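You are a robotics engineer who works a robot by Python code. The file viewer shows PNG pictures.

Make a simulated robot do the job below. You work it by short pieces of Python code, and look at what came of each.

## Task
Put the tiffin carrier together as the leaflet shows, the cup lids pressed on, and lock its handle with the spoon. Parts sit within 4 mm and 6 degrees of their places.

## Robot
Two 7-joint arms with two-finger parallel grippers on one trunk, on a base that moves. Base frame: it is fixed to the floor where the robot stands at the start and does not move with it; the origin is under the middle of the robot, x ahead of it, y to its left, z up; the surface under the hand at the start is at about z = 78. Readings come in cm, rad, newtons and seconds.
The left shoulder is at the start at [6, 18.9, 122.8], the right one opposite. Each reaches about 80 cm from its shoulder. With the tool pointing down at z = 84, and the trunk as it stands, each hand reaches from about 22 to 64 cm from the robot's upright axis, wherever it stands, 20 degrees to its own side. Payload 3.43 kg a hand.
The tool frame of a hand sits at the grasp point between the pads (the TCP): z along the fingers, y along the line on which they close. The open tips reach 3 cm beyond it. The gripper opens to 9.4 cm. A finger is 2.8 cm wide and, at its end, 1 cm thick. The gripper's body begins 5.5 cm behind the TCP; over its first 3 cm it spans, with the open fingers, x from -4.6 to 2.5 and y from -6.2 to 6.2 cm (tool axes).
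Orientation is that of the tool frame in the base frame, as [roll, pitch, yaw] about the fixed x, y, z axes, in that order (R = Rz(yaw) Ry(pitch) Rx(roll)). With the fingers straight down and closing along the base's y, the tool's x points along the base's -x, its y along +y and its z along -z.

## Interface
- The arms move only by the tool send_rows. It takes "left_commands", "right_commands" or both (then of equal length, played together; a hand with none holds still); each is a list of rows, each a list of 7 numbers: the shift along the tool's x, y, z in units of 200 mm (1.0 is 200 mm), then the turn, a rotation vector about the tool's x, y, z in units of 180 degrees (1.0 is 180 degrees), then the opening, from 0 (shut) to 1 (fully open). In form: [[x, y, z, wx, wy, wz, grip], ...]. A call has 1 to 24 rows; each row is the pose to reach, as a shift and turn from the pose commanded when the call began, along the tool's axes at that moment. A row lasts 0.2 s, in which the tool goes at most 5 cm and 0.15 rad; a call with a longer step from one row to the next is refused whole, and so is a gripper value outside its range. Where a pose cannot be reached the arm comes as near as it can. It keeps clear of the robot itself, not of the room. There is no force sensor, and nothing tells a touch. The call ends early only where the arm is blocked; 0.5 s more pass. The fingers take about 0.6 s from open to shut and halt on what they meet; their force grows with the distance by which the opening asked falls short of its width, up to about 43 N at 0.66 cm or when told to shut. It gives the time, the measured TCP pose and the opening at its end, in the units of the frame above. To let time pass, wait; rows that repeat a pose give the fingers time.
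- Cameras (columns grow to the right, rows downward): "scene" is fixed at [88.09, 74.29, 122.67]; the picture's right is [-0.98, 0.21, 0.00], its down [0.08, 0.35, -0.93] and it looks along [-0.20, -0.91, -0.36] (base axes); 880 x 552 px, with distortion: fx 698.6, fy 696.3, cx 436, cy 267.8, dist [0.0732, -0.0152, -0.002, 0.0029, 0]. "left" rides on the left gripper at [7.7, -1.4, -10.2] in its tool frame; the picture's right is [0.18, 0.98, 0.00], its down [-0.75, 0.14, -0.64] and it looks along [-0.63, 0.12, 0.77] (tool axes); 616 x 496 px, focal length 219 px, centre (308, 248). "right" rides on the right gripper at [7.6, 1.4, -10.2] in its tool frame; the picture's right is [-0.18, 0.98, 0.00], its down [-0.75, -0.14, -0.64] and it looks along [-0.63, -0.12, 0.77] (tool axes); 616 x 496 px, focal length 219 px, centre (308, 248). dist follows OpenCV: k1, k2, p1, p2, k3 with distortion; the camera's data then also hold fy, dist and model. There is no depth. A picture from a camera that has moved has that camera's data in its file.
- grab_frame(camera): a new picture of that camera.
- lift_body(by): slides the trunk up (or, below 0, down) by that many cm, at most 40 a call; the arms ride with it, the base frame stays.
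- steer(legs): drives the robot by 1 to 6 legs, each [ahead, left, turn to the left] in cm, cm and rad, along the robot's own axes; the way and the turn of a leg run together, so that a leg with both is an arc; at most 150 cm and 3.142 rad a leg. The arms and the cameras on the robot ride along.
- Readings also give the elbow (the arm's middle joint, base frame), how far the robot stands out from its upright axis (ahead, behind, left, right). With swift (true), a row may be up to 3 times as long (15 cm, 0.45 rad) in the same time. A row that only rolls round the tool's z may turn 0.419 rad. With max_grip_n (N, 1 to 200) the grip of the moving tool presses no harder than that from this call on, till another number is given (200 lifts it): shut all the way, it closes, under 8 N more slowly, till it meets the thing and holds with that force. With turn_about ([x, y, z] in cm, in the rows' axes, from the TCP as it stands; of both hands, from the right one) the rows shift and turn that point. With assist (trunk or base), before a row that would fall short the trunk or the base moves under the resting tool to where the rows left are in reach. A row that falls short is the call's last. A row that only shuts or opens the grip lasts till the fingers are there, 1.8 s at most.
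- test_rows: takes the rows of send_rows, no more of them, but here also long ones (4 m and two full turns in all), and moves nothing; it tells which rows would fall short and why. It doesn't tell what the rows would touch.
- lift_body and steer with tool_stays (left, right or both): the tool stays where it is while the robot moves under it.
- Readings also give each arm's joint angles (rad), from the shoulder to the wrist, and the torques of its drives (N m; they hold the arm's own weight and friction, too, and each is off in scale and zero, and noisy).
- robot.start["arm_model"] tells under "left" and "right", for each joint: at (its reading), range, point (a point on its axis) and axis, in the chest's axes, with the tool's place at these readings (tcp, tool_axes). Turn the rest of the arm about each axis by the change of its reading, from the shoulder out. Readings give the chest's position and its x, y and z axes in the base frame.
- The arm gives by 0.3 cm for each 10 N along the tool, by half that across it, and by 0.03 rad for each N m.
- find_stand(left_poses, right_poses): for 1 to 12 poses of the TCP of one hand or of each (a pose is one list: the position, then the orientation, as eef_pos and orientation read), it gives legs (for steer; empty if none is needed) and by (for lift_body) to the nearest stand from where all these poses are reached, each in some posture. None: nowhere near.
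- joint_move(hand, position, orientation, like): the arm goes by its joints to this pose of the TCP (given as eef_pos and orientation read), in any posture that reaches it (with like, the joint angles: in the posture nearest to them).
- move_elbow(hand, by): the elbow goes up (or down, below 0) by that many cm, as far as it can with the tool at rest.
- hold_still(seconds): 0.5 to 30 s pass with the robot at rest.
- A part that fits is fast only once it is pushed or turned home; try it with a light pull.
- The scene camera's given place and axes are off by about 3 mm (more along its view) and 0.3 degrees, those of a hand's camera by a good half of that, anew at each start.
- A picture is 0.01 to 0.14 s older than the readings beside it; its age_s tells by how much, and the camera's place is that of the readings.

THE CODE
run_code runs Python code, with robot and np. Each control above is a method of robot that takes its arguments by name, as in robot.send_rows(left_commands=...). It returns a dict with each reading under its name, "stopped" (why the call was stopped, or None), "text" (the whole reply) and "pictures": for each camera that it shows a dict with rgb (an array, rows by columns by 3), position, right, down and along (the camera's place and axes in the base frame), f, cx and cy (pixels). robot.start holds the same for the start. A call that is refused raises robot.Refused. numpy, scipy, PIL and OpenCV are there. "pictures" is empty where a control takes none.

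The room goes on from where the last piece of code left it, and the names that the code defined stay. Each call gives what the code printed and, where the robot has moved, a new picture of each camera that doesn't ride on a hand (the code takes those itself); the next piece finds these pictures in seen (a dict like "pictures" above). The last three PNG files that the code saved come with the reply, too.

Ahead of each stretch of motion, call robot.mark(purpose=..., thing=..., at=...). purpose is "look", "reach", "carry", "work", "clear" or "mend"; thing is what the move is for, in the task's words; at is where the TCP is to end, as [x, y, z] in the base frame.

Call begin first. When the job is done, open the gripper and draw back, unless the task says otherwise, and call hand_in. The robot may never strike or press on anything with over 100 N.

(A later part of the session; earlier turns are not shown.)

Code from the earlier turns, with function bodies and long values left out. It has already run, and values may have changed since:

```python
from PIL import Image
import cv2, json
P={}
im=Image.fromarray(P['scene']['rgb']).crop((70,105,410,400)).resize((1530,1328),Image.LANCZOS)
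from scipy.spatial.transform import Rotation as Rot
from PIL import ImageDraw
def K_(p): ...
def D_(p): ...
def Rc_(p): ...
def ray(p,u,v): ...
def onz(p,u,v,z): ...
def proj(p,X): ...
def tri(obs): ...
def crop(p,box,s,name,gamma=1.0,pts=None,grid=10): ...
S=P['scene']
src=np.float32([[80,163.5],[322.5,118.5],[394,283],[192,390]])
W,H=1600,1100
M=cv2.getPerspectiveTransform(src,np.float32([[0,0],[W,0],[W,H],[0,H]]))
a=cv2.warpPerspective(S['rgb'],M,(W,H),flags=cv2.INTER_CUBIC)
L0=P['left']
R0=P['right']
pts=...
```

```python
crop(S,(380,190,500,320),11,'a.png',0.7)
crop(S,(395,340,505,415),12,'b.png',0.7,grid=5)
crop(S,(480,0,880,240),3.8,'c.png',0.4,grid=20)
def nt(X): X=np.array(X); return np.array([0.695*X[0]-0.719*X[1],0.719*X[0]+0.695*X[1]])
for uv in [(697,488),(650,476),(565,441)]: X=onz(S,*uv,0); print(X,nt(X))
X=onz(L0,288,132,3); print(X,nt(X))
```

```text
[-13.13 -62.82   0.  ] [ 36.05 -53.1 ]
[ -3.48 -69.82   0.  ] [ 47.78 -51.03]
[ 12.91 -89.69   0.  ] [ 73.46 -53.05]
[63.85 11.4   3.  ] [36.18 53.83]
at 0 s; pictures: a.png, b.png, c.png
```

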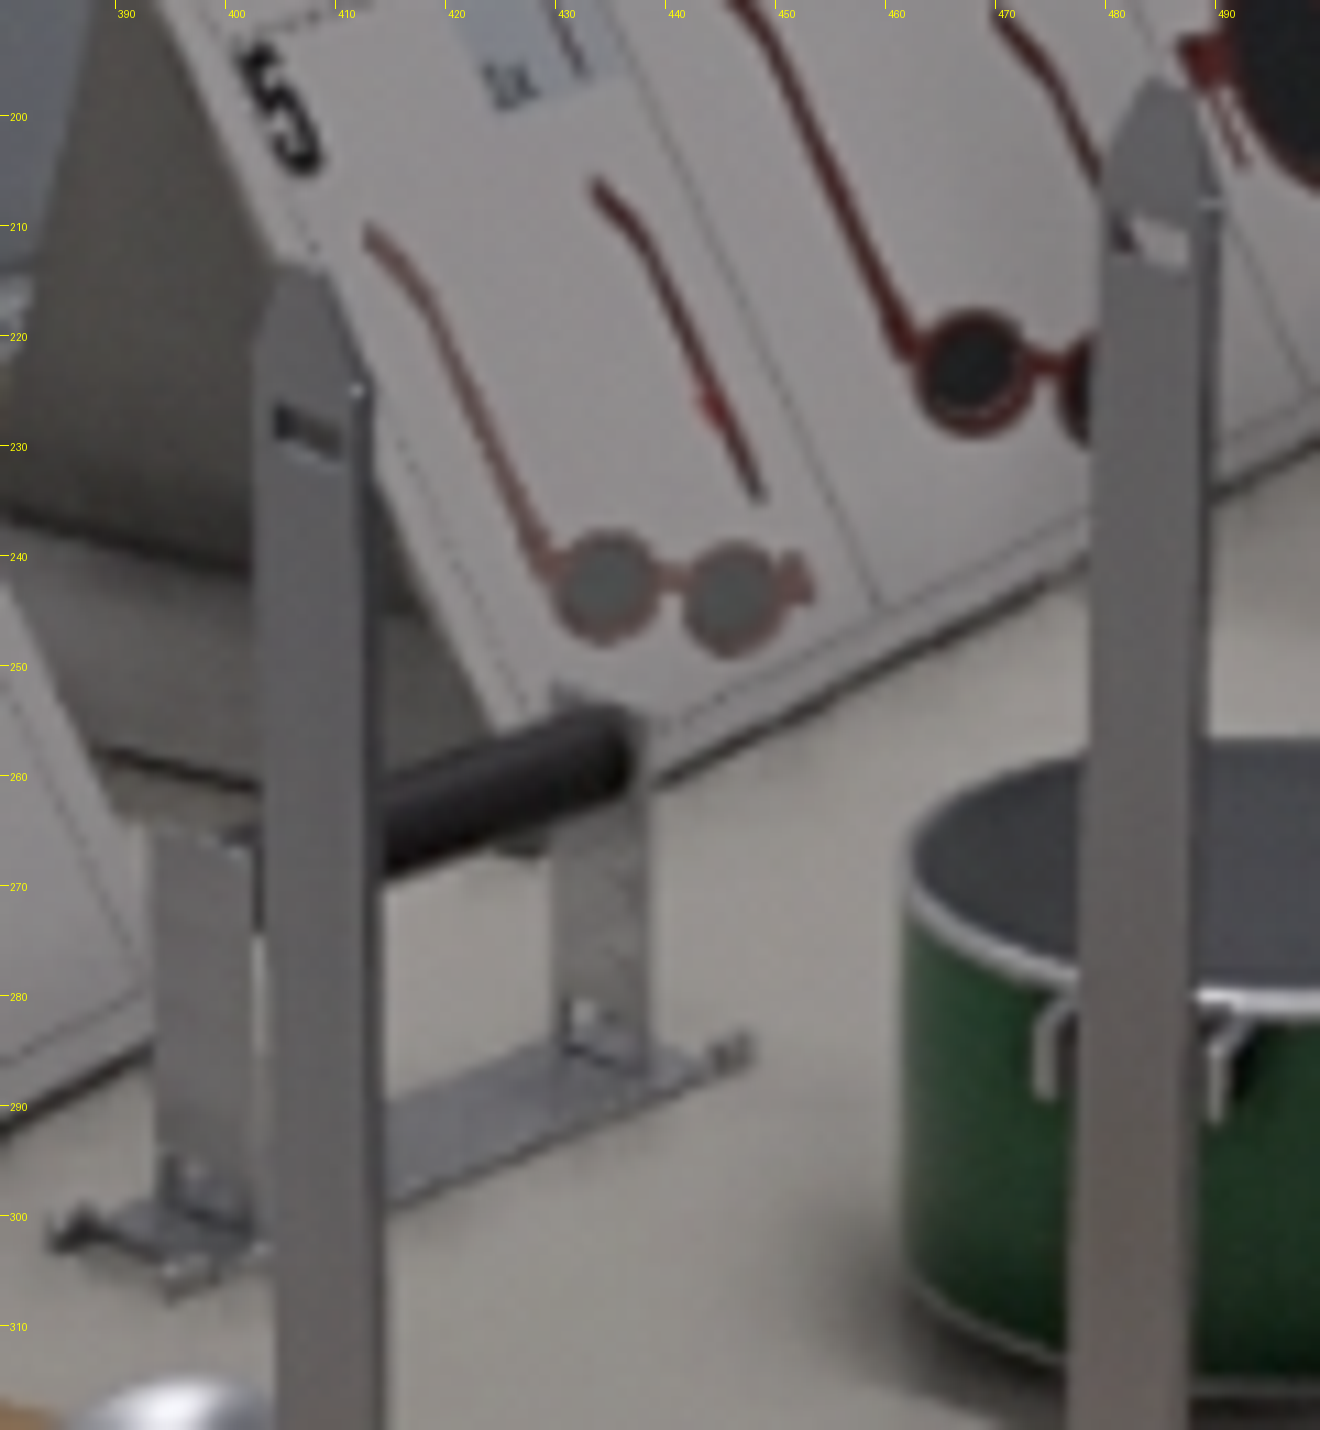

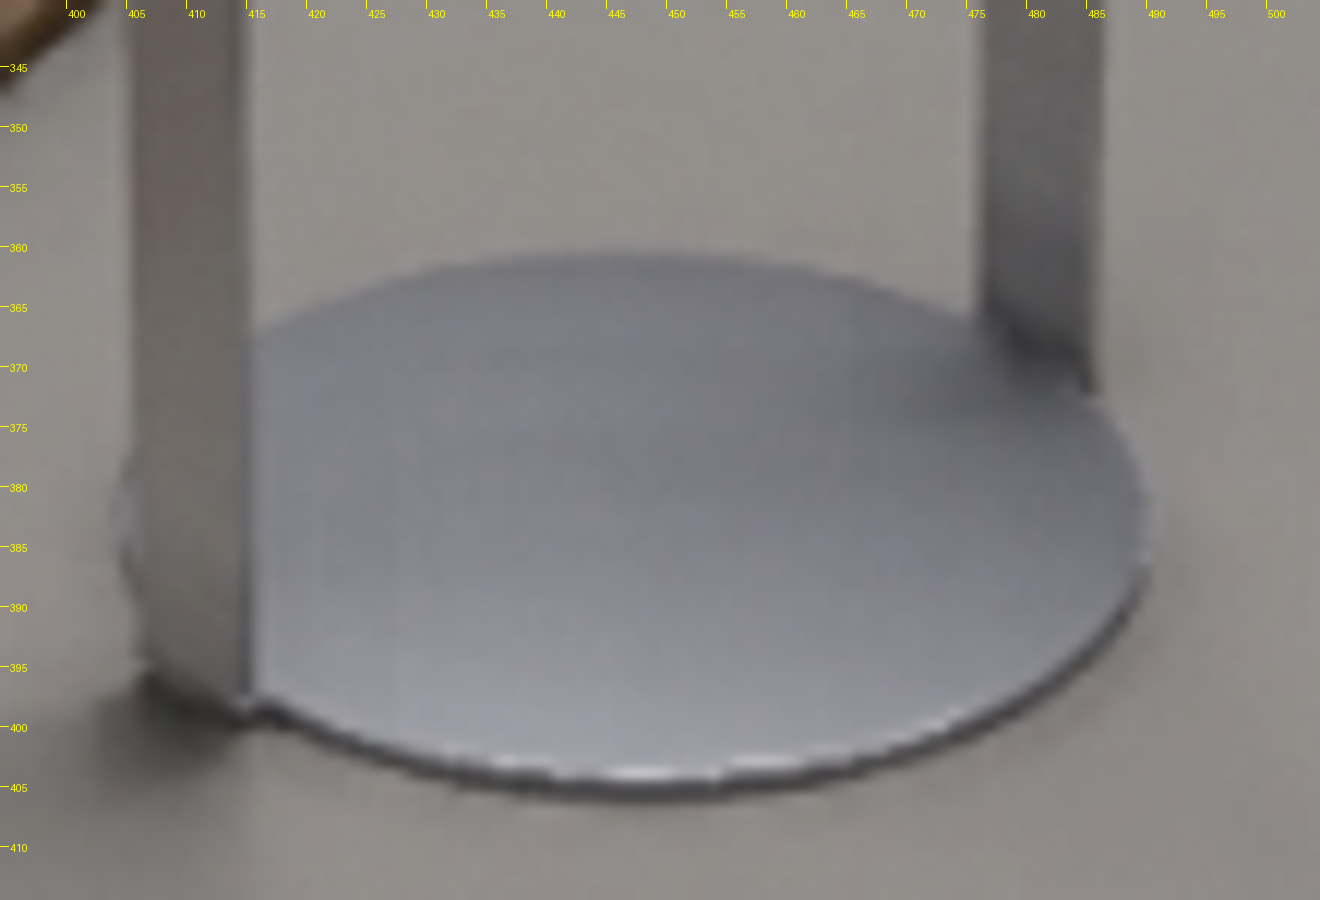

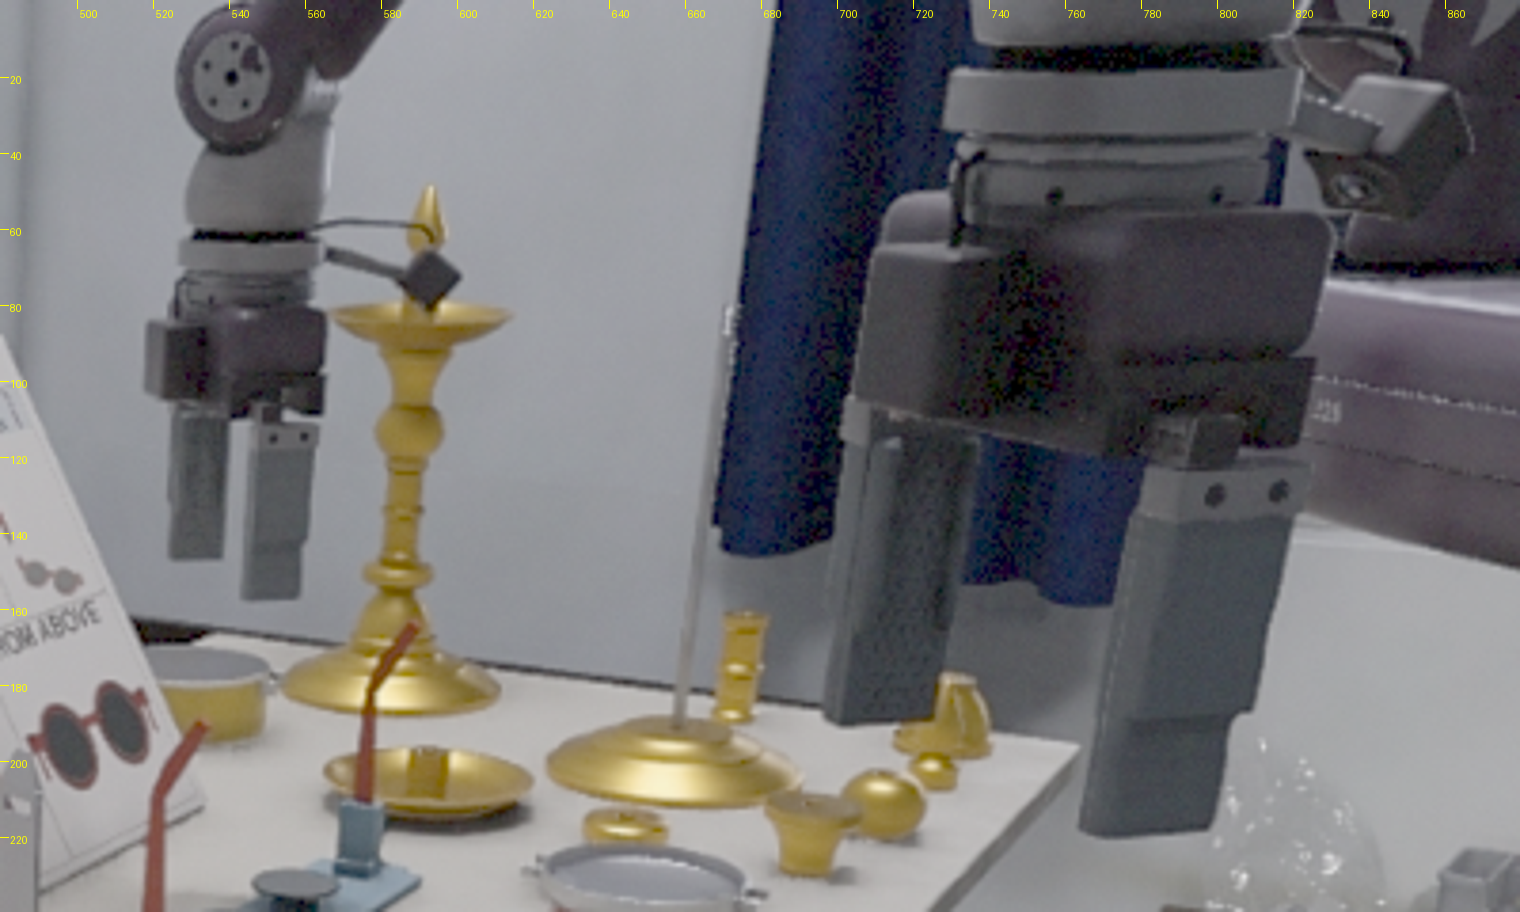

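```python
from scipy.optimize import least_squares
from scipy.ndimage import map_coordinates, gaussian_filter
def circ(cx,cy,z,r,a0=0,a1=360,n=72):
    a=np.radians(np.linspace(a0,a1,n,endpoint=(a1-a0)<360)); return np.c_[cx+r*np.cos(a),cy+r*np.sin(a),np.full(n,z)]
def samp(p,uv):
    if '_f' not in p: p['_f']=[gaussian_filter(np.sqrt(p['rgb'][...,c].astype(float))*16,0.5) for c in range(3)]
    return np.stack([map_coordinates(f,[uv[...,1],uv[...,0]],order=3,mode='nearest') for f in p['_f']],-1)
def search(p,X,kind,w):
    uv=proj(p,X); t=np.gradient(uv,axis=0); t/=np.linalg.norm(t,axis=1)[:,None]+1e-9; n=np.c_[t[:,1],-t[:,0]]
    s=np.arange(-w-2,w+2.01,0.1)
    I=sum(samp(p,uv[:,None,:]+s[None,:,None]*n[:,None,:]+k*t[:,None,:]) for k in(-1,0,1))/3
    if kind=='ridge': g=I.mean(-1); r=g-0.5*(np.roll(g,15,1)+np.roll(g,-15,1))
    elif kind=='dark': g=-I.mean(-1); r=g-0.5*(np.roll(g,15,1)+np.roll(g,-15,1))
    else: r=np.linalg.norm(np.roll(I,5,1)-np.roll(I,-5,1),axis=-1)
    r=r[:,20:-20]; s=s[20:-20]; k=r.argmax(1); sc=r.max(1)
    h,wd=p['rgb'].shape[:2]
    ok=(k>0)&(k<len(s)-1)&(sc>4)&(uv[:,0]>2)&(uv[:,0]<wd-3)&(uv[:,1]>2)&(uv[:,1]<h-3)
    return uv+s[k][:,None]*n,n,ok
def efit(model,x0,ws=(4,3,2,1.5),prior=None,verbose=True):
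    x=np.array(x0,float)
    for w in ws:
        tg=[search(p,X,k,w) for p,X,k in model(x)]
        def res(y):
            o=[(((proj(p,X)-q)*n).sum(1))[ok] for (p,X,k),(q,n,ok) in zip(model(y),tg)]
            if prior is not None: o.append(prior(y))
            return np.concatenate(o)
        r=least_squares(res,x,loss='cauchy',f_scale=0.4); x=r.x
    if verbose: print(np.round(x,3).tolist(),'med',np.median(abs(r.fun)).round(2),'n',len(r.fun))
    return x
def ov(p,box,s,name,Xs,gamma=0.7,grid=10):
    return crop(p,box,s,name,gamma,pts=np.vstack([proj(p,X) for X in Xs]),grid=grid)
def sheet(ims,name):
    W=sum(i.width for i in ims);H=max(i.height for i in ims); o=Image.new('RGB',(W,H));x=0
    for i in ims: o.paste(i,(x,0)); x+=i.width
    o.save(name)
def pfit(obs,x0):
    def res(x):
        o=[]
        for p,uvs in obs:
            for u,v in uvs:
                X=onz(p,u,v,x[2]); o.append(np.hypot(X[0]-x[0],X[1]-x[1])-x[3])
        return o
    r=least_squares(res,x0); return r.x,np.abs(r.fun).max()
cl=lambda pts,box,s:[(x/s-.5+box[0],y/s-.5+box[1]) for x,y in pts]
redL=cl([(440,185),(660,305),(745,420),(783,540),(765,620),(670,660),(560,640),(340,410),(305,300),(335,215)],(0,30),5.5)
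redS=cl([(452,770),(530,825),(640,845),(740,828),(783,785),(720,732),(610,712),(510,728)],(440,130),4.5)
x,e=pfit([(L0,redL),(S,redS)],[48,-11,82.5,5.3]);print(x,e)
red=efit(lambda x:[(L0,circ(*x),'ridge'),(S,circ(*x),'ridge')],x,ws=(2,1.5))
grL=cl([(10,522),(150,548),(280,620),(380,730),(420,820),(385,885),(310,897),(150,840),(20,735)],(0,30),5.5)
grS=cl([(102,625),(160,668),(250,682),(350,668),(400,625),(340,583),(250,573),(150,588)],(440,130),4.5)
x,e=pfit([(L0,grL),(S,grS)],[57,-23,84,5.3]);print(x,e)
green=efit(lambda x:[(L0,circ(*x),'ridge'),(S,circ(*x),'ridge'),(R0,circ(*x),'ridge')],x,ws=(2,1.5))
Xs=[circ(*red),circ(*green),circ(red[0],red[1],78,red[3]),circ(green[0],green[1],78,green[3])]
ov(S,(450,245,630,355),8,'a.png',Xs)
ov(L0,(0,45,170,205),7,'b.png',Xs,1)
ov(R0,(455,100,616,280),6,'c.png',Xs)
```

```text
[ 48.43 -11.29  82.16   5.12] 0.2727480104739728
[48.352, -11.239, 82.159, 5.101] med 0.33 n 112
[ 57.02 -22.68  83.73   5.14] 0.39256752696853425
[57.062, -22.832, 83.695, 5.192] med 0.52 n 115
at 0 s; pictures: a.png, b.png, c.png
```

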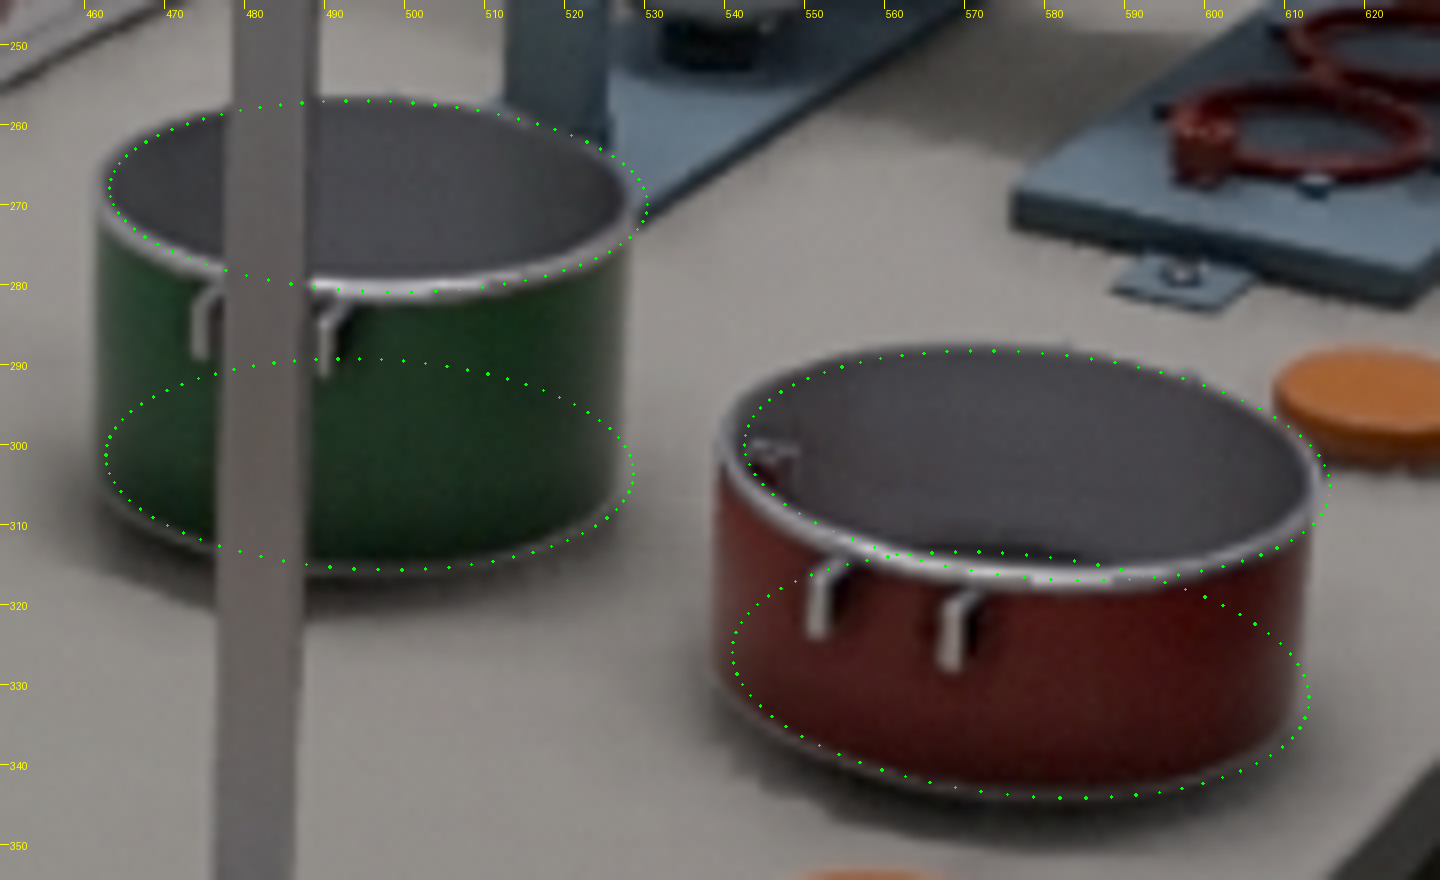

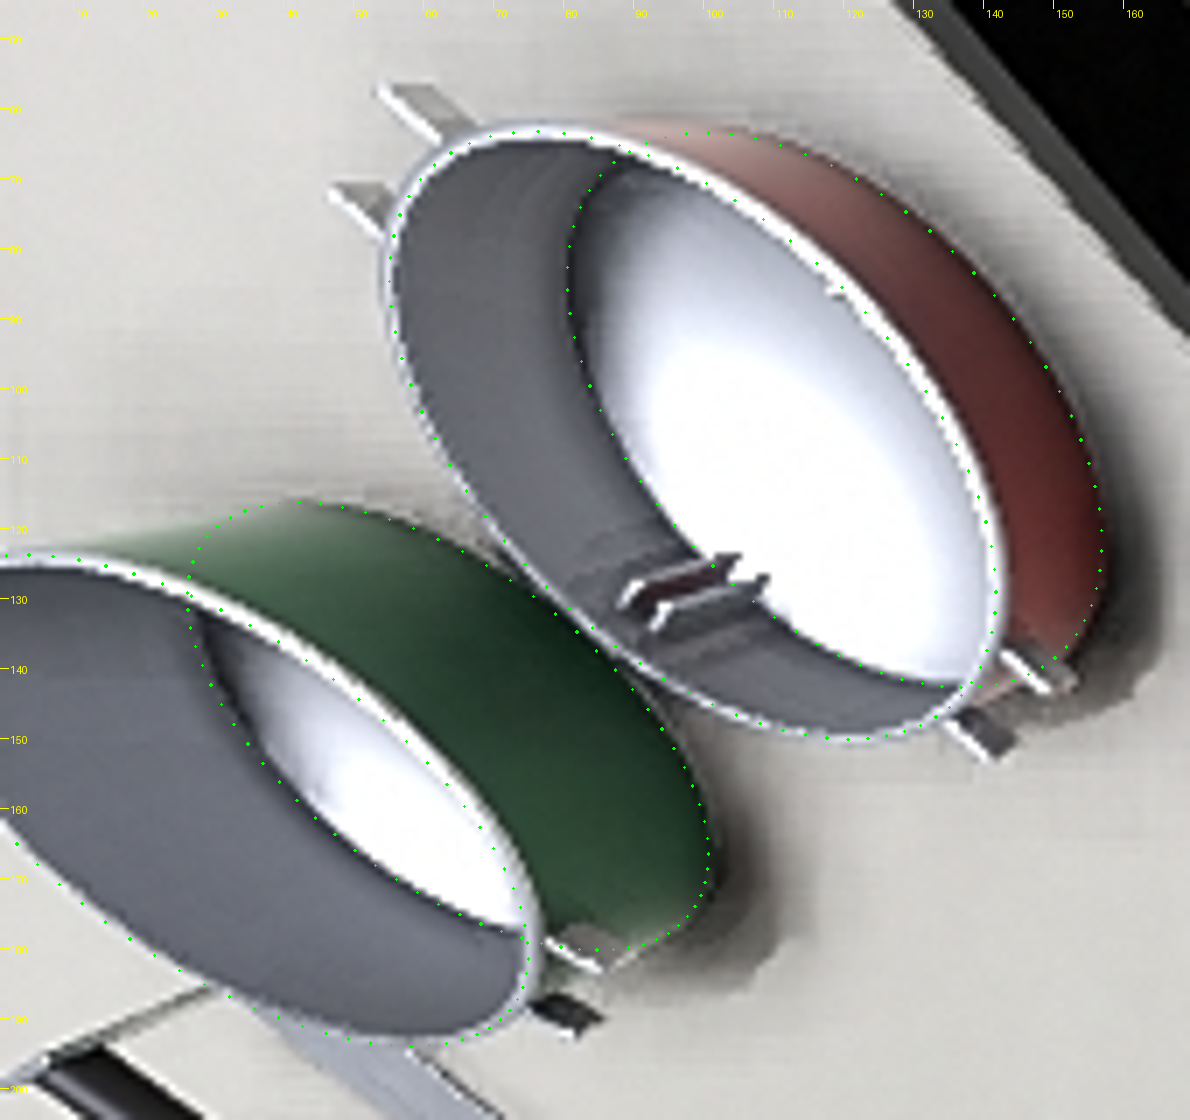

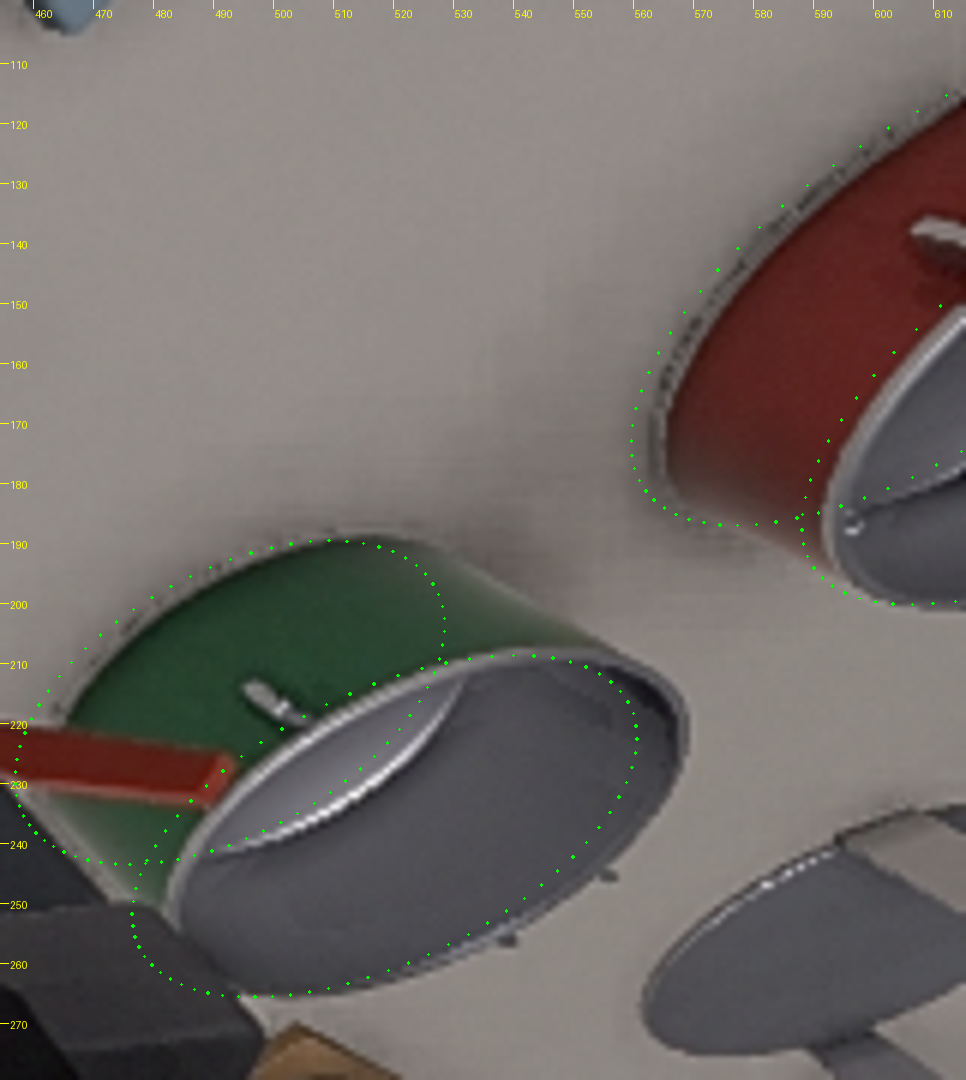

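```python
def corr(p,d):
    # d: 3 shift (cm, camera axes), 3 rot (deg, camera axes)
    R=Rc_(p); q=dict(p)
    if '_f' not in p: samp(p,np.zeros((1,2))); q['_f']=p['_f']
    q['position']=np.array(p['position'])+R.T@np.array(d[:3])
    R2=Rot.from_rotvec(np.radians(d[3:6])).as_matrix()@R
    q['right'],q['down'],q['along']=R2; return q
grR=cl([(170,905),(215,800),(300,725),(420,668),(540,652),(650,675),(685,740),(630,840),(500,932),(350,985)],(455,100),6)
redR=cl([(960,320),(900,375),(850,440),(828,510),(850,575),(930,605)],(455,100),6)
crop(S,(195,365,435,510),6,'a.png',0.7)
crop(R0,(0,0,130,180),7,'b.png',0.6)
crop(S,(505,160,685,255),8,'c.png',0.7)
```

```text
at 0 s; pictures: a.png, b.png, c.png
```

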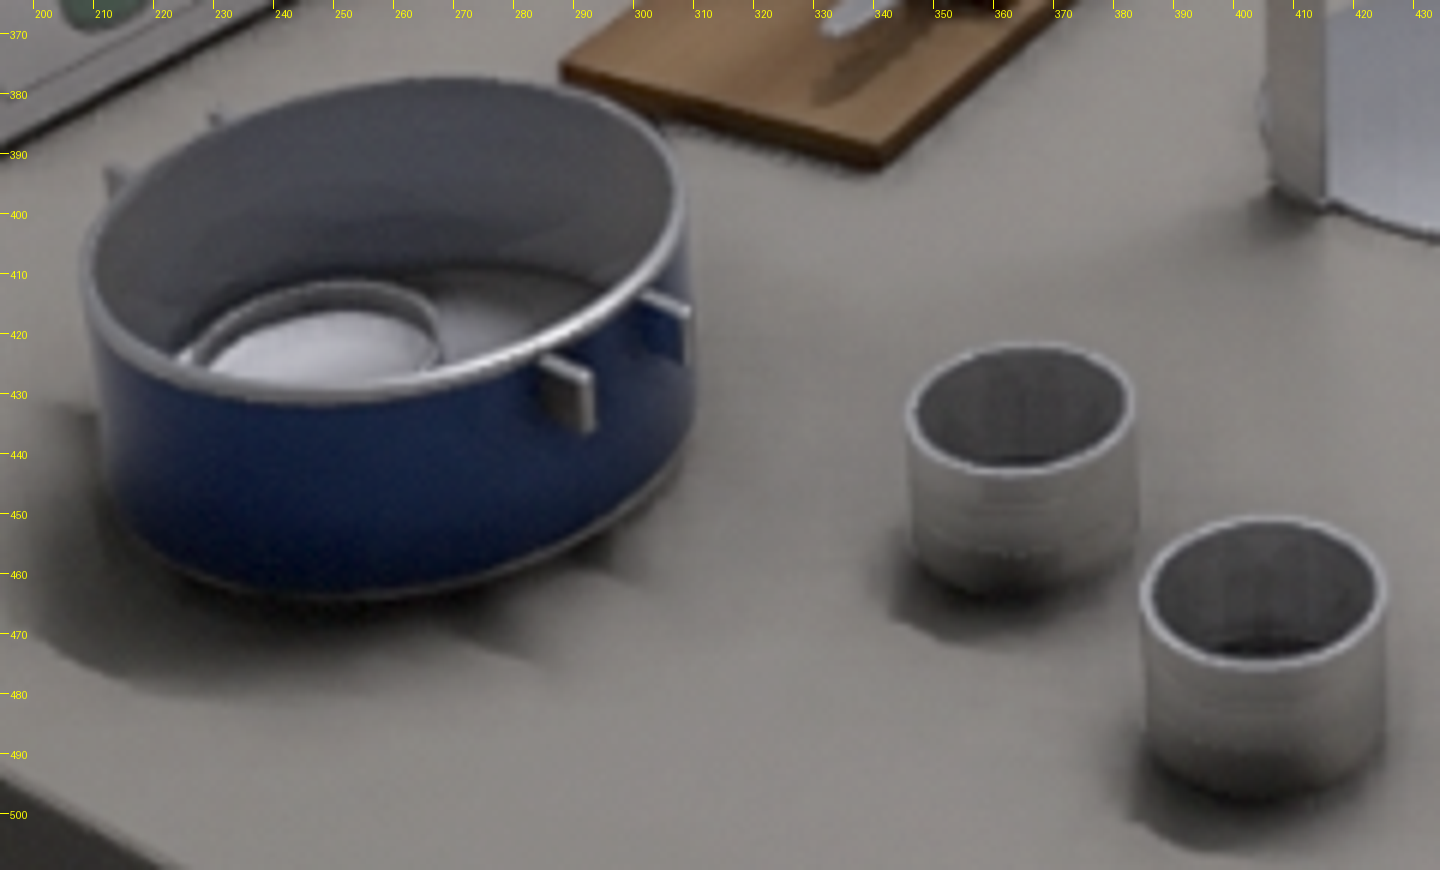

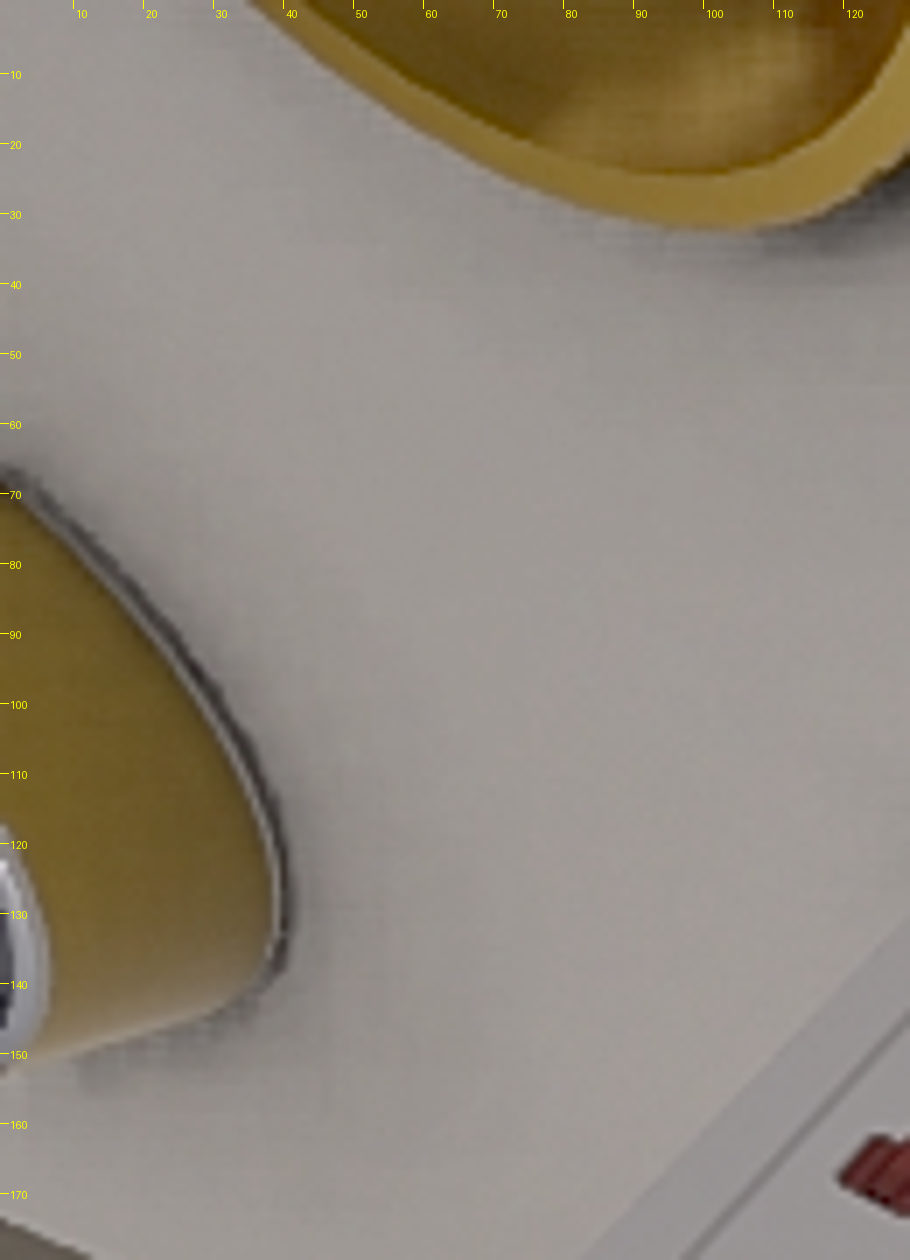

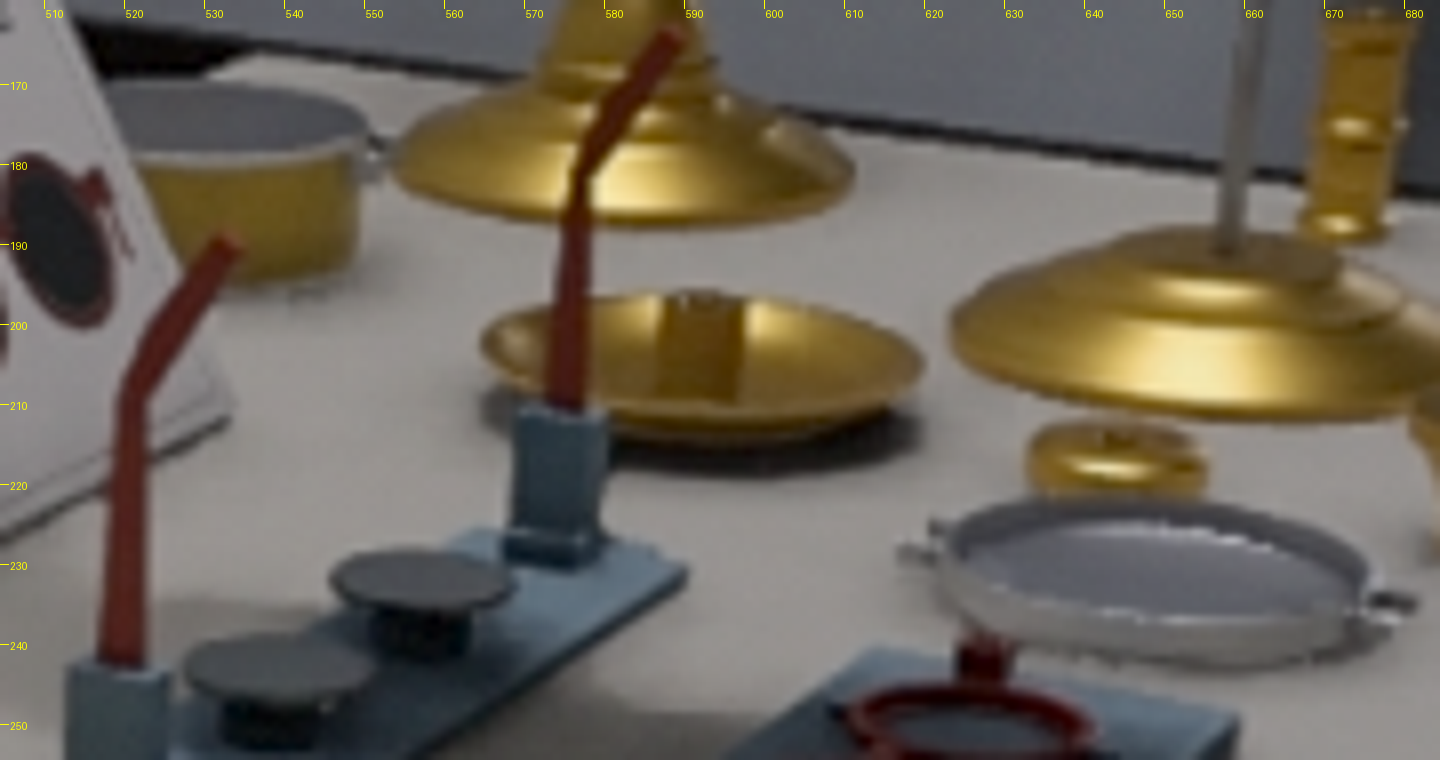

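```python
def cdist(p,X,uvs):
    c=proj(p,X); t=np.roll(c,-1,0)-np.roll(c,1,0); t/=np.linalg.norm(t,axis=1)[:,None]; n=np.c_[t[:,1],-t[:,0]]
    uvs=np.array(uvs,float); k=np.linalg.norm(uvs[:,None]-c[None],axis=2).argmin(1)
    return ((uvs-c[k])*n[k]).sum(1)
redS=cl([(722,445),(770,510),(870,552),(1070,579),(1230,560),(1318,490),(1250,400),(1100,355),(950,346),(790,375)],(450,245),8)
grS=cl([(100,190),(170,252),(330,284),(400,286),(560,258),(628,200),(560,128),(380,98),(200,112)],(450,245),8)
blueS=cl([(86,265),(130,345),(230,388),(330,396),(480,366),(600,305),(680,205),(650,125),(560,88),(440,76),(300,100),(170,160)],(195,365),6)
blueR=cl([(482,1360),(540,1322),(640,1293),(690,1292),(600,1370),(530,1379),(680,1340)],(440,0),4)
cup1S=cl([(910,415),(950,463),(1020,471),(1095,448),(1131,398),(1095,354),(1030,343),(950,362)],(195,365),6)
cup2S=cl([(1145,595),(1185,649),(1260,666),(1340,643),(1382,590),(1345,535),(1265,518),(1185,540)],(195,365),6)
discS=cl([(255,338),(420,273),(630,251),(830,270),(970,318),(1110,410),(1148,510),(1100,635),(960,720),(800,760),(640,772),(450,755),(300,708),(112,505)],(395,340),12)
discR=cl([(645,1010),(680,945),(760,886),(830,848),(700,1053),(790,1047)],(455,100),6)
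redBS=cl([(790,742),(900,778),(1060,797),(1200,782),(1280,742)],(450,245),8)
grBS=cl([(140,522),(300,563),(400,570),(530,550),(600,515)],(450,245),8)
blBS=cl([(150,545),(230,585),(340,597),(480,578),(600,523),(670,465)],(195,365),6)
grBR=cl([(75,700),(130,622),(200,572),(280,545)],(455,100),6)
redBR=cl([(660,430),(678,335),(740,245),(830,170),(920,118)],(455,100),6)
yelS=cl([(130,84),(230,82),(330,98),(368,122),(320,150),(230,158),(140,155)],(505,160),8)
yelBR=cl([(10,490),(100,580),(190,690),(255,810),(277,900)],(0,0),7)
yelR=cl([(5,850),(25,920),(30,980),(15,1040)],(0,0),7)
yelBS=cl([(250,287),(310,280),(350,258)],(505,160),8)
pp=[([(0,596.7,278.5),(2,509.0,73.2)],[33,-26,78.4]),([(0,533.3,211.5),(2,149,114.5)],[34,-69,78]),([(0,340.3,389.5),(2,559,299.5)],[83.5,-.7,78.5]),([(0,369,315.2),(1,115.8,241.8)],[77,-21.8,78.5]),([(0,560,361.3),(1,193.7,161.2)],[54.8,-1.3,78.9]),([(0,394,284),(1,36,208)],[71.5,-33.7,78])]
def unpack(x):
    return [corr(S,x[0:6]),corr(L0,x[6:12]),corr(R0,x[12:18])]
def res(x):
    s,l,r=cams=unpack(x); o=[x[0:3]/np.array([.25,.25,.4])*.5,x[3:6]/.25*.5,x[6:9]/.2*.5,x[9:12]/.2*.5,x[12:15]/.2*.5,x[15:18]/.2*.5]
    zt,rr,rx,ry,h,gx,gy,gh,bx,by,fx,fy,fr,yx,yy,rb=x[18:34]
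    C=lambda *a:circ(*a,n=360)
    for p,uv in((s,redS),(l,redL),(r,redR)): o.append(cdist(p,C(rx,ry,zt+h,rr),uv))
    for p,uv in((s,grS),(l,grL),(r,grR)): o.append(cdist(p,C(gx,gy,zt+gh,rr),uv))
    for p,uv in((s,blueS),(r,blueR)): o.append(cdist(p,C(bx,by,zt+h,rr),uv))
    for p,uv in((s,yelS),(r,yelR)): o.append(cdist(p,C(yx,yy,zt+h,rr),uv))
    for p,uv in((s,discS),(r,discR)): o.append(cdist(p,C(fx,fy,zt+.25,fr),uv))
    for p,uv,c in((s,redBS,(rx,ry)),(r,redBR,(rx,ry)),(s,grBS,(gx,gy)),(r,grBR,(gx,gy)),(s,blBS,(bx,by)),(s,yelBS,(yx,yy)),(r,yelBR,(yx,yy))): o.append(cdist(p,C(*c,zt+rb,rr),uv))
    for i,(obs,_) in enumerate(pp):
        X=x[34+3*i:37+3*i]
        for c,u,v in obs: o.append((proj(cams[c],X)[0]-[u,v])*.7)
    o.append([(x[39]-zt)/.2,(x[51]-zt)/.2,(rb-.35)/.1*.5])
    return np.concatenate(o)
x0=np.r_[np.zeros(18),78,5.15,48.4,-11.2,4.3,57,-22.7,5.8,92.8,7.4,70.3,-.1,5.3,28,-89,.3,np.ravel([q for _,q in pp])]
r=least_squares(res,x0,loss='soft_l1',f_scale=.5); x=r.x
print(x[:18].reshape(3,6)); print(dict(zip('zt,rr,rx,ry,h,gx,gy,gh,bx,by,fx,fy,fr,yx,yy,rb'.split(','),x[18:34].round(2)))); print(x[34:].reshape(-1,3)); print(np.median(abs(r.fun)),np.abs(r.fun).max())
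print(np.sqrt(np.diag(np.linalg.inv(r.jac.T@r.jac)))[:34]*.5)
Sc,Lc,Rc=unpack(x); dS=x[:6].copy()
```

```text
[[ 0.12  0.07  0.55 -0.02 -0.17 -0.2 ]
 [ 0.23  0.1  -0.16  0.07  0.1   0.02]
 [-0.09  0.05  0.22  0.15  0.21  0.11]]
{'zt': np.float64(77.59), 'rr': np.float64(5.15), 'rx': np.float64(48.36), 'ry': np.float64(-11.26), 'h': np.float64(4.52), 'gx': np.float64(56.97), 'gy': np.float64(-22.61), 'gh': np.float64(6.2), 'bx': np.float64(92.18), 'by': np.float64(6.15), 'fx': np.float64(69.78), 'fy': np.float64(-0.74), 'fr': np.float64(5.36), 'yx': np.float64(28.28), 'yy': np.float64(-87.29), 'rb': np.float64(0.38)}
[[ 37.19 -27.9   78.19]
 [ 33.4  -69.41  77.64]
 [ 83.07  -1.12  78.14]
 [ 76.91 -21.41  78.35]
 [ 54.69  -1.14  78.59]
 [ 70.89 -35.04  77.58]]
0.23168487262179213 2.2432484092757186
[0.25 0.21 0.56 0.07 0.13 0.13 0.28 0.18 0.21 0.18 0.19 0.17 0.22 0.17 0.25 0.18 0.17 0.13 0.22 0.03 0.18 0.22 0.04 0.19 0.22 0.05 0.28 0.3  0.21
 0.26 0.04 0.28 0.44 0.04]
at 0 s; pictures: none, as the robot has not moved
```

```python
ZT=77.6
def ang(X,c): return np.degrees(np.arctan2(X[1]-c[1],X[0]-c[0])),np.hypot(X[0]-c[0],X[1]-c[1])
print('yel',ang(onz(Sc,551,178.5,ZT+4.2),(28.28,-87.29)))
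for uv in[(474.3,282.5),(490,285.3)]: print('green',ang(onz(Sc,*uv,ZT+5.9),(56.97,-22.61)))
for uv in[(85.3,182.7),(81.8,192)]: print('greenL',ang(onz(Lc,*uv,ZT+5.9),(56.97,-22.61)))
for uv in[(53.6,56.8),(46.5,72),(149,143),(141,152.5),(88.7,130),(93.5,133)]: print('redL',ang(onz(Lc,*uv,ZT+4.2),(48.36,-11.26)))
for uv in[(292.5,427),(308.7,416.3),(212.3,392.5),(229.5,382.7)]: print('blue',ang(onz(Sc,*uv,ZT+4.2),(92.18,6.15)))
for uv in[(406,396),(414.5,400),(476,365.5),(484.7,370)]: print('post',ang(onz(Sc,*uv,ZT+(0 if uv[0]<450 else .25)),(69.78,-.74)))
def onvert(p,u,v,xy):
    d=ray(p,u,v);o=np.array(p['position']); s=((np.array(xy)-o[:2])@d[:2])/(d[:2]@d[:2]); return o+s*d
def onplane(p,u,v,X0,n):
    d=ray(p,u,v);o=np.array(p['position']); return o+d*((np.array(X0)-o)@n)/(d@n)
e=np.array([np.cos(np.radians(25)),np.sin(np.radians(25))])
for uv in[(407,213.3),(407.3,228.7)]: print(onvert(Sc,*uv,np.array([69.78,-.74])+5.6*e))
for uv in[(485,196.3),(484,211.3)]: print(onvert(Sc,*uv,np.array([69.78,-.74])-5.6*e))
print('rod',onvert(Sc,671,80,onz(Sc,657,203,ZT)[:2]),'lamp',onvert(Sc,592,48,onz(Sc,583,181,ZT)[:2]))
tv=np.array([.719,.695,0])
for top,bot in[((480,88),(533.3,211.5)),((322.5,118.5),(394,284)),((80,163.5),(192,390))]:
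    B=onz(Sc,*bot,ZT); X=onplane(Sc,*top,B,tv); print('leaf',B,nt(B),X,nt(X))
print('temple',onvert(Sc,589,164,onz(Sc,574,229,78.2)[:2]))
def Rt(xdeg):
    a=np.radians(xdeg); x=np.array([np.cos(a),np.sin(a),0]); z=np.array([0,0,-1.]); return np.c_[x,np.cross(z,x),z]
def pose(p,R): return list(map(float,p))+list(map(float,Rot.from_matrix(R).as_euler('xyz')))
r=robot.find_stand(right_poses=[pose([30.1,-82.5,82.5],Rt(160)),pose([30.1,-82.5,95],Rt(160))]); print(r['text'])
```

```text
yel (np.float64(132.869666209587), np.float64(5.9798212315815515))
green (np.float64(43.950234960709736), np.float64(6.30454624294394))
green (np.float64(66.36304892097276), np.float64(6.482939485773546))
greenL (np.float64(66.92318792317867), np.float64(6.24460103803148))
greenL (np.float64(45.37131904713625), np.float64(6.20477369940089))
redL (np.float64(-144.7388117615358), np.float64(6.30681237097481))
redL (np.float64(-121.96988719640707), np.float64(6.300932250448962))
redL (np.float64(57.72380195105459), np.float64(6.224106858967639))
redL (np.float64(35.85990089710493), np.float64(6.218722533874947))
redL (np.float64(-44.78580110456226), np.float64(4.285928840645927))
redL (np.float64(-36.653689374314126), np.float64(4.180471729509295))
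blue (np.float64(122.54816548375265), np.float64(6.108334277138537))
blue (np.float64(144.5953656804381), np.float64(6.118829778834987))
blue (np.float64(-35.92675004611153), np.float64(6.308953855625452))
blue (np.float64(-58.2576461982701), np.float64(6.425403967242218))
post (np.float64(19.30336062988407), np.float64(5.971422001366443))
post (np.float64(32.76591044850353), np.float64(5.714124847232007))
post (np.float64(-146.47705094297814), np.float64(5.467799012910015))
post (np.float64(-163.00557717584084), np.float64(5.570453394672098))
[ 74.96   1.61 100.76]
[74.96  1.61 99.  ]
[ 64.74  -3.12 100.8 ]
[64.81 -3.14 98.96]
rod [  3.03 -70.47 105.34] lamp [ 11.   -94.65 110.82]
leaf [ 33.01 -70.51  77.6 ] [ 73.64 -25.27] [ 43.15 -81.   103.93] [ 88.23 -25.27]
leaf [ 70.94 -34.59  77.6 ] [74.17 26.97] [ 80.58 -44.57 104.12] [88.05 26.97]
leaf [100.71  -6.12  77.6 ] [74.4  68.16] [111.07 -16.84 103.89] [89.31 68.16]
temple [ 28.32 -53.66  91.84]
legs: [[15.0, -22.5, 0.0]]
by: 0.0
at 0 s; pictures: scene
```

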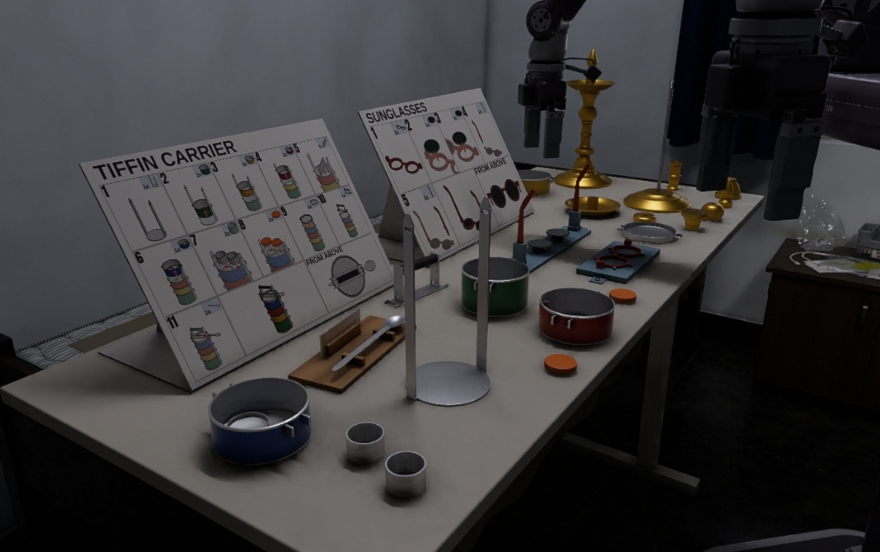

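```python
AM=robot.start['arm_model']
def fk(h,q):
    m=AM[h]; R=np.eye(3); t=np.zeros(3); pts=[]
    for i in range(7):
        a=np.array(m['axis'][i]);a=a/np.linalg.norm(a); p=np.array(m['point'][i]); pts.append(R@p+t)
        Ri=Rot.from_rotvec(a*(q[i]-m['at'][i])).as_matrix(); t=t+R@(p-Ri@p); R=R@Ri
    return R@np.array(m['tcp'])+t,R@np.array(m['tool_axes']).T,np.array(pts)
def ik(h,p,R,base,zc=122.65,q0=None):
    Rb=Rot.from_euler('z',base[2]).as_matrix(); pc=Rb.T@(np.array(p)-[base[0],base[1],zc]); Rc=Rb.T@R
    rg=np.array(AM[h]['range']); q0=np.array(AM[h]['at'] if q0 is None else q0)
    def f(q):
        P_,R_,_=fk(h,q); return np.r_[P_-pc,30*Rot.from_matrix(R_@Rc.T).as_rotvec(),0.01*(q-q0)]
    r=least_squares(f,np.clip(q0,rg[:,0]+.06,rg[:,1]-.06),bounds=(rg[:,0]+.05,rg[:,1]-.05))
    return r.x,np.linalg.norm(r.fun[:6]),fk(h,r.x)[2]@Rb.T+[base[0],base[1],zc]
def W(n,t): return np.array([.695*n+.719*t,-.719*n+.695*t])
for n,t,hd in[(8,-22,0),(10,-22,0),(12,-22,0),(10,-26,0),(10,-28,.25),(12,-28,.25)]:
  for zc in(122.65,112,105):
    q,e,pts=ik('right',[31.6,-83.3,83],Rt(140),[*W(n,t),hd],zc); print(n,t,hd,zc,q,round(e,2))
```

```text
8 -22 0 122.65 [ 0.88  1.75 -0.21  0.67 -0.    0.91 -0.18] 0.95
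8 -22 0 112 [ 0.88  1.43 -0.21  1.   -0.    0.91 -0.18] 0.83
8 -22 0 105 [ 0.88  1.23 -0.21  1.17 -0.    0.91 -0.18] 1.87
10 -22 0 122.65 [ 0.88  1.6   0.    0.67 -0.    0.87 -0.18] 0.0
10 -22 0 112 [ 0.88  1.24  0.09  0.92 -0.    0.89 -0.18] 0.0
10 -22 0 105 [ 0.88  1.2  -0.21  1.23 -0.    0.91 -0.18] 0.75
12 -22 0 122.65 [ 0.88  1.46  0.1   0.83 -0.    0.74 -0.19] 0.0
12 -22 0 112 [ 0.88  1.14  0.15  1.05 -0.    0.8  -0.19] 0.0
12 -22 0 105 [ 0.88  0.99  0.14  1.11 -0.    0.91 -0.19] 0.0
10 -26 0 122.65 [ 0.81  1.59  0.01  0.69 -0.    0.86 -0.11] 0.0
10 -26 0 112 [ 0.81  1.23  0.1   0.93 -0.    0.89 -0.11] 0.0
10 -26 0 105 [ 0.81  1.2  -0.21  1.23 -0.    0.91 -0.11] 0.65
10 -28 0.25 122.65 [ 1.11  1.48  0.09  0.82 -0.    0.76 -0.16] 0.0
10 -28 0.25 112 [ 1.11  1.15  0.15  1.03 -0.    0.81 -0.16] 0.0
10 -28 0.25 105 [ 1.11  1.02  0.08  1.13 -0.    0.91 -0.16] 0.0
12 -28 0.25 122.65 [ 1.11  1.37  0.17  0.94 -0.    0.66 -0.16] 0.0
12 -28 0.25 112 [ 1.11  1.07  0.2   1.14 -0.    0.74 -0.16] 0.0
12 -28 0.25 105 [ 1.11  0.92  0.18  1.21 -0.    0.84 -0.16] 0.0
at 0 s; pictures: none, as the robot has not moved
```

```python
from scipy.spatial.transform import Slerp
from scipy.ndimage import uniform_filter1d
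C={};G={'left':1.0,'right':1.0};last=robot.start
def meas(h,r=None):
    r=r or last; return np.array(r[h+'_eef_pos'],float),Rot.from_euler('xyz',r[h+'_orientation']).as_matrix()
def sync(*hs):
    for h in hs or('left','right'): C[h]=meas(h)
sync()
def xdeg(R): return np.degrees(np.arctan2(R[1,0],R[0,0]))%360
def status(r=None):
    r=r or last
    print('t',r['time_s'],'stopped',r['stopped'],'base',r['robot x, y, heading'],'chest z',r['chest position'][2])
    for h in('left','right'):
        p,R=meas(h,r); print(' ',h,p,'x@%.1f'%xdeg(R),'z',R[:,2].round(3),'gap',r[h+'_finger_gap'],'meas-cmd',p-C[h][0],np.degrees(Rot.from_matrix(R@C[h][1].T).as_rotvec()),'q',r[h+'_joint angles'])
def wp(p=None,R=None,g=None,v=4.5,n=0,d=None): return dict(p=p,R=R,g=g,v=v,n=n,d=d)
def traj(h,wps,sm=1.6):
    ps=[C[h][0]];Rs=[C[h][1]];gs=[G[h]];ts=[0.]
    for w in wps:
        p=ps[-1] if w['p'] is None else np.array(w['p'],float)
        if w['d'] is not None: p=p+np.array(w['d'],float)
        R=Rs[-1] if w['R'] is None else w['R']; g=gs[-1] if w['g'] is None else w['g']/9.4
        a=Rot.from_matrix(R@Rs[-1].T).magnitude()
        ts.append(ts[-1]+max(np.linalg.norm(p-ps[-1])/w['v'],a/0.14,w['n'],1e-2)); ps.append(p);Rs.append(R);gs.append(g)
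    dt=.02; k=int(sm/dt)|1; t=np.arange(-sm/2,ts[-1]+sm/2+dt,dt); tc=np.clip(t,0,ts[-1])
    Pp=np.c_[[np.interp(tc,ts,np.array(ps)[:,i]) for i in range(3)]].T
    Q=Slerp(ts,Rot.from_matrix(Rs))(tc).as_quat()
    for i in range(1,len(Q)):
        if Q[i]@Q[i-1]<0: Q[i]*=-1
    Pp=uniform_filter1d(Pp,k,axis=0,mode='nearest');Q=uniform_filter1d(Q,k,axis=0,mode='nearest'); g=np.interp(tc,ts,gs)
    Pp[-1]=ps[-1];Q[-1]=Rot.from_matrix(Rs[-1]).as_quat()
    n=int(np.ceil(t[-1]-t[0]-0.3)); idx=np.round(np.linspace(0,len(t)-1,n+1)[1:]).astype(int)
    return [(Pp[i],Rot.from_quat(Q[i]).as_matrix(),float(np.clip(g[i],0,1))) for i in idx]
def torows(h,T):
    p0,R0_=C[h]; return [list(map(float,np.r_[R0_.T@(p-p0)/20,Rot.from_matrix(R0_.T@R).as_rotvec()/np.pi,g])) for p,R,g in T]
def go(left=None,right=None,test=False,sm=1.6,quiet=False,**kw):
    global last
    T={h:traj(h,w,sm) for h,w in(('left',left),('right',right)) if w}
    n=max(len(t) for t in T.values())
    for h in T: T[h]=T[h]+[T[h][-1]]*(n-len(T[h]))
    if test:
        k=int(np.ceil(n/24)); r=robot.test_rows(**{h+'_commands':torows(h,T[h][::-1][::k][::-1]) for h in T}); print(n,'rows:',r['text']); return
    m=int(np.ceil(n/np.ceil(n/24)))
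    for i in range(0,n,m):
        last=robot.send_rows(**{h+'_commands':torows(h,T[h][i:i+m]) for h in T},**kw)
        for h in T: e=T[h][i:i+m][-1]; C[h]=(e[0],e[1]); G[h]=e[2]
        if last['stopped']: print('STOPPED',last['text']); break
    if not quiet: status()
    return last
def grip(h,g,**kw):
    global last
    G[h]=g/9.4; last=robot.send_rows(**{h+'_commands':[[0,0,0,0,0,0,G[h]]]},**kw); print(h,'gap',last[h+'_finger_gap'],last['stopped'])
PIC={}
def shot(c,name):
    r=robot.grab_frame(camera=c); p=dict(r['pictures'][c]); p['cam']=c; p['r']={k:v for k,v in r.items() if k!='pictures'}
    if c!='scene': p['C']=C[c]
    PIC[name]=p; return p
def full(p,name,gamma=.7,pts=None,s=2): h,w=p['rgb'].shape[:2]; return crop(p,(0,0,w,h),s,name,gamma,pts=pts,grid=40)
robot.mark(purpose='reach',thing='yellow tin',at=[31.6,-83.3,83])
last=robot.steer(legs=[[-7.5,-23.9,0]]); print(last['text']); sync()
R1=shot('right','R1');L1=shot('left','L1'); full(R1,'a.png',.6); full(L1,'b.png',1)
```

```text
time_s: 2.3
left_eef_pos: [38.54, -6.46, 107.6]
left_orientation: [3.138, -0.001, 3.127]
left_finger_gap: 9.38
left_joint angles: [-0.028, 0.504, 0.147, 1.817, -0.002, 0.674, 0.028]
left_joint torques: [0.43, -12.27, -8.4, -5.39, -0.03, 0.09, -0.07]
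left_elbow: [18.63, -5.32, 147.21]
right_eef_pos: [31.46, -74.59, 98.64]
right_orientation: [3.138, -0.002, 3.127]
right_finger_gap: 9.4
right_joint angles: [0.752, 0.782, 0.284, 1.419, 0.002, 0.658, -0.752]
right_joint torques: [-1.51, -14.77, -9.3, -3.56, 0.09, 0.11, 0.16]
right_elbow: [17.53, -61.16, 138.56]
trunk travel left (down, up): [-80.0, 19.0]
robot x, y, heading: [-7.55, -23.61, -0.011]
stands out: [50.4, 25.4, 26.6, 56.7]
chest position: [-7.41, -23.81, 122.71]
chest axes: [[0.9999, -0.0135, -0.0014], [0.0135, 0.9999, 0.0023], [0.0014, -0.0023, 1.0]]
at 2 s; pictures: scene, a.png, b.png
```

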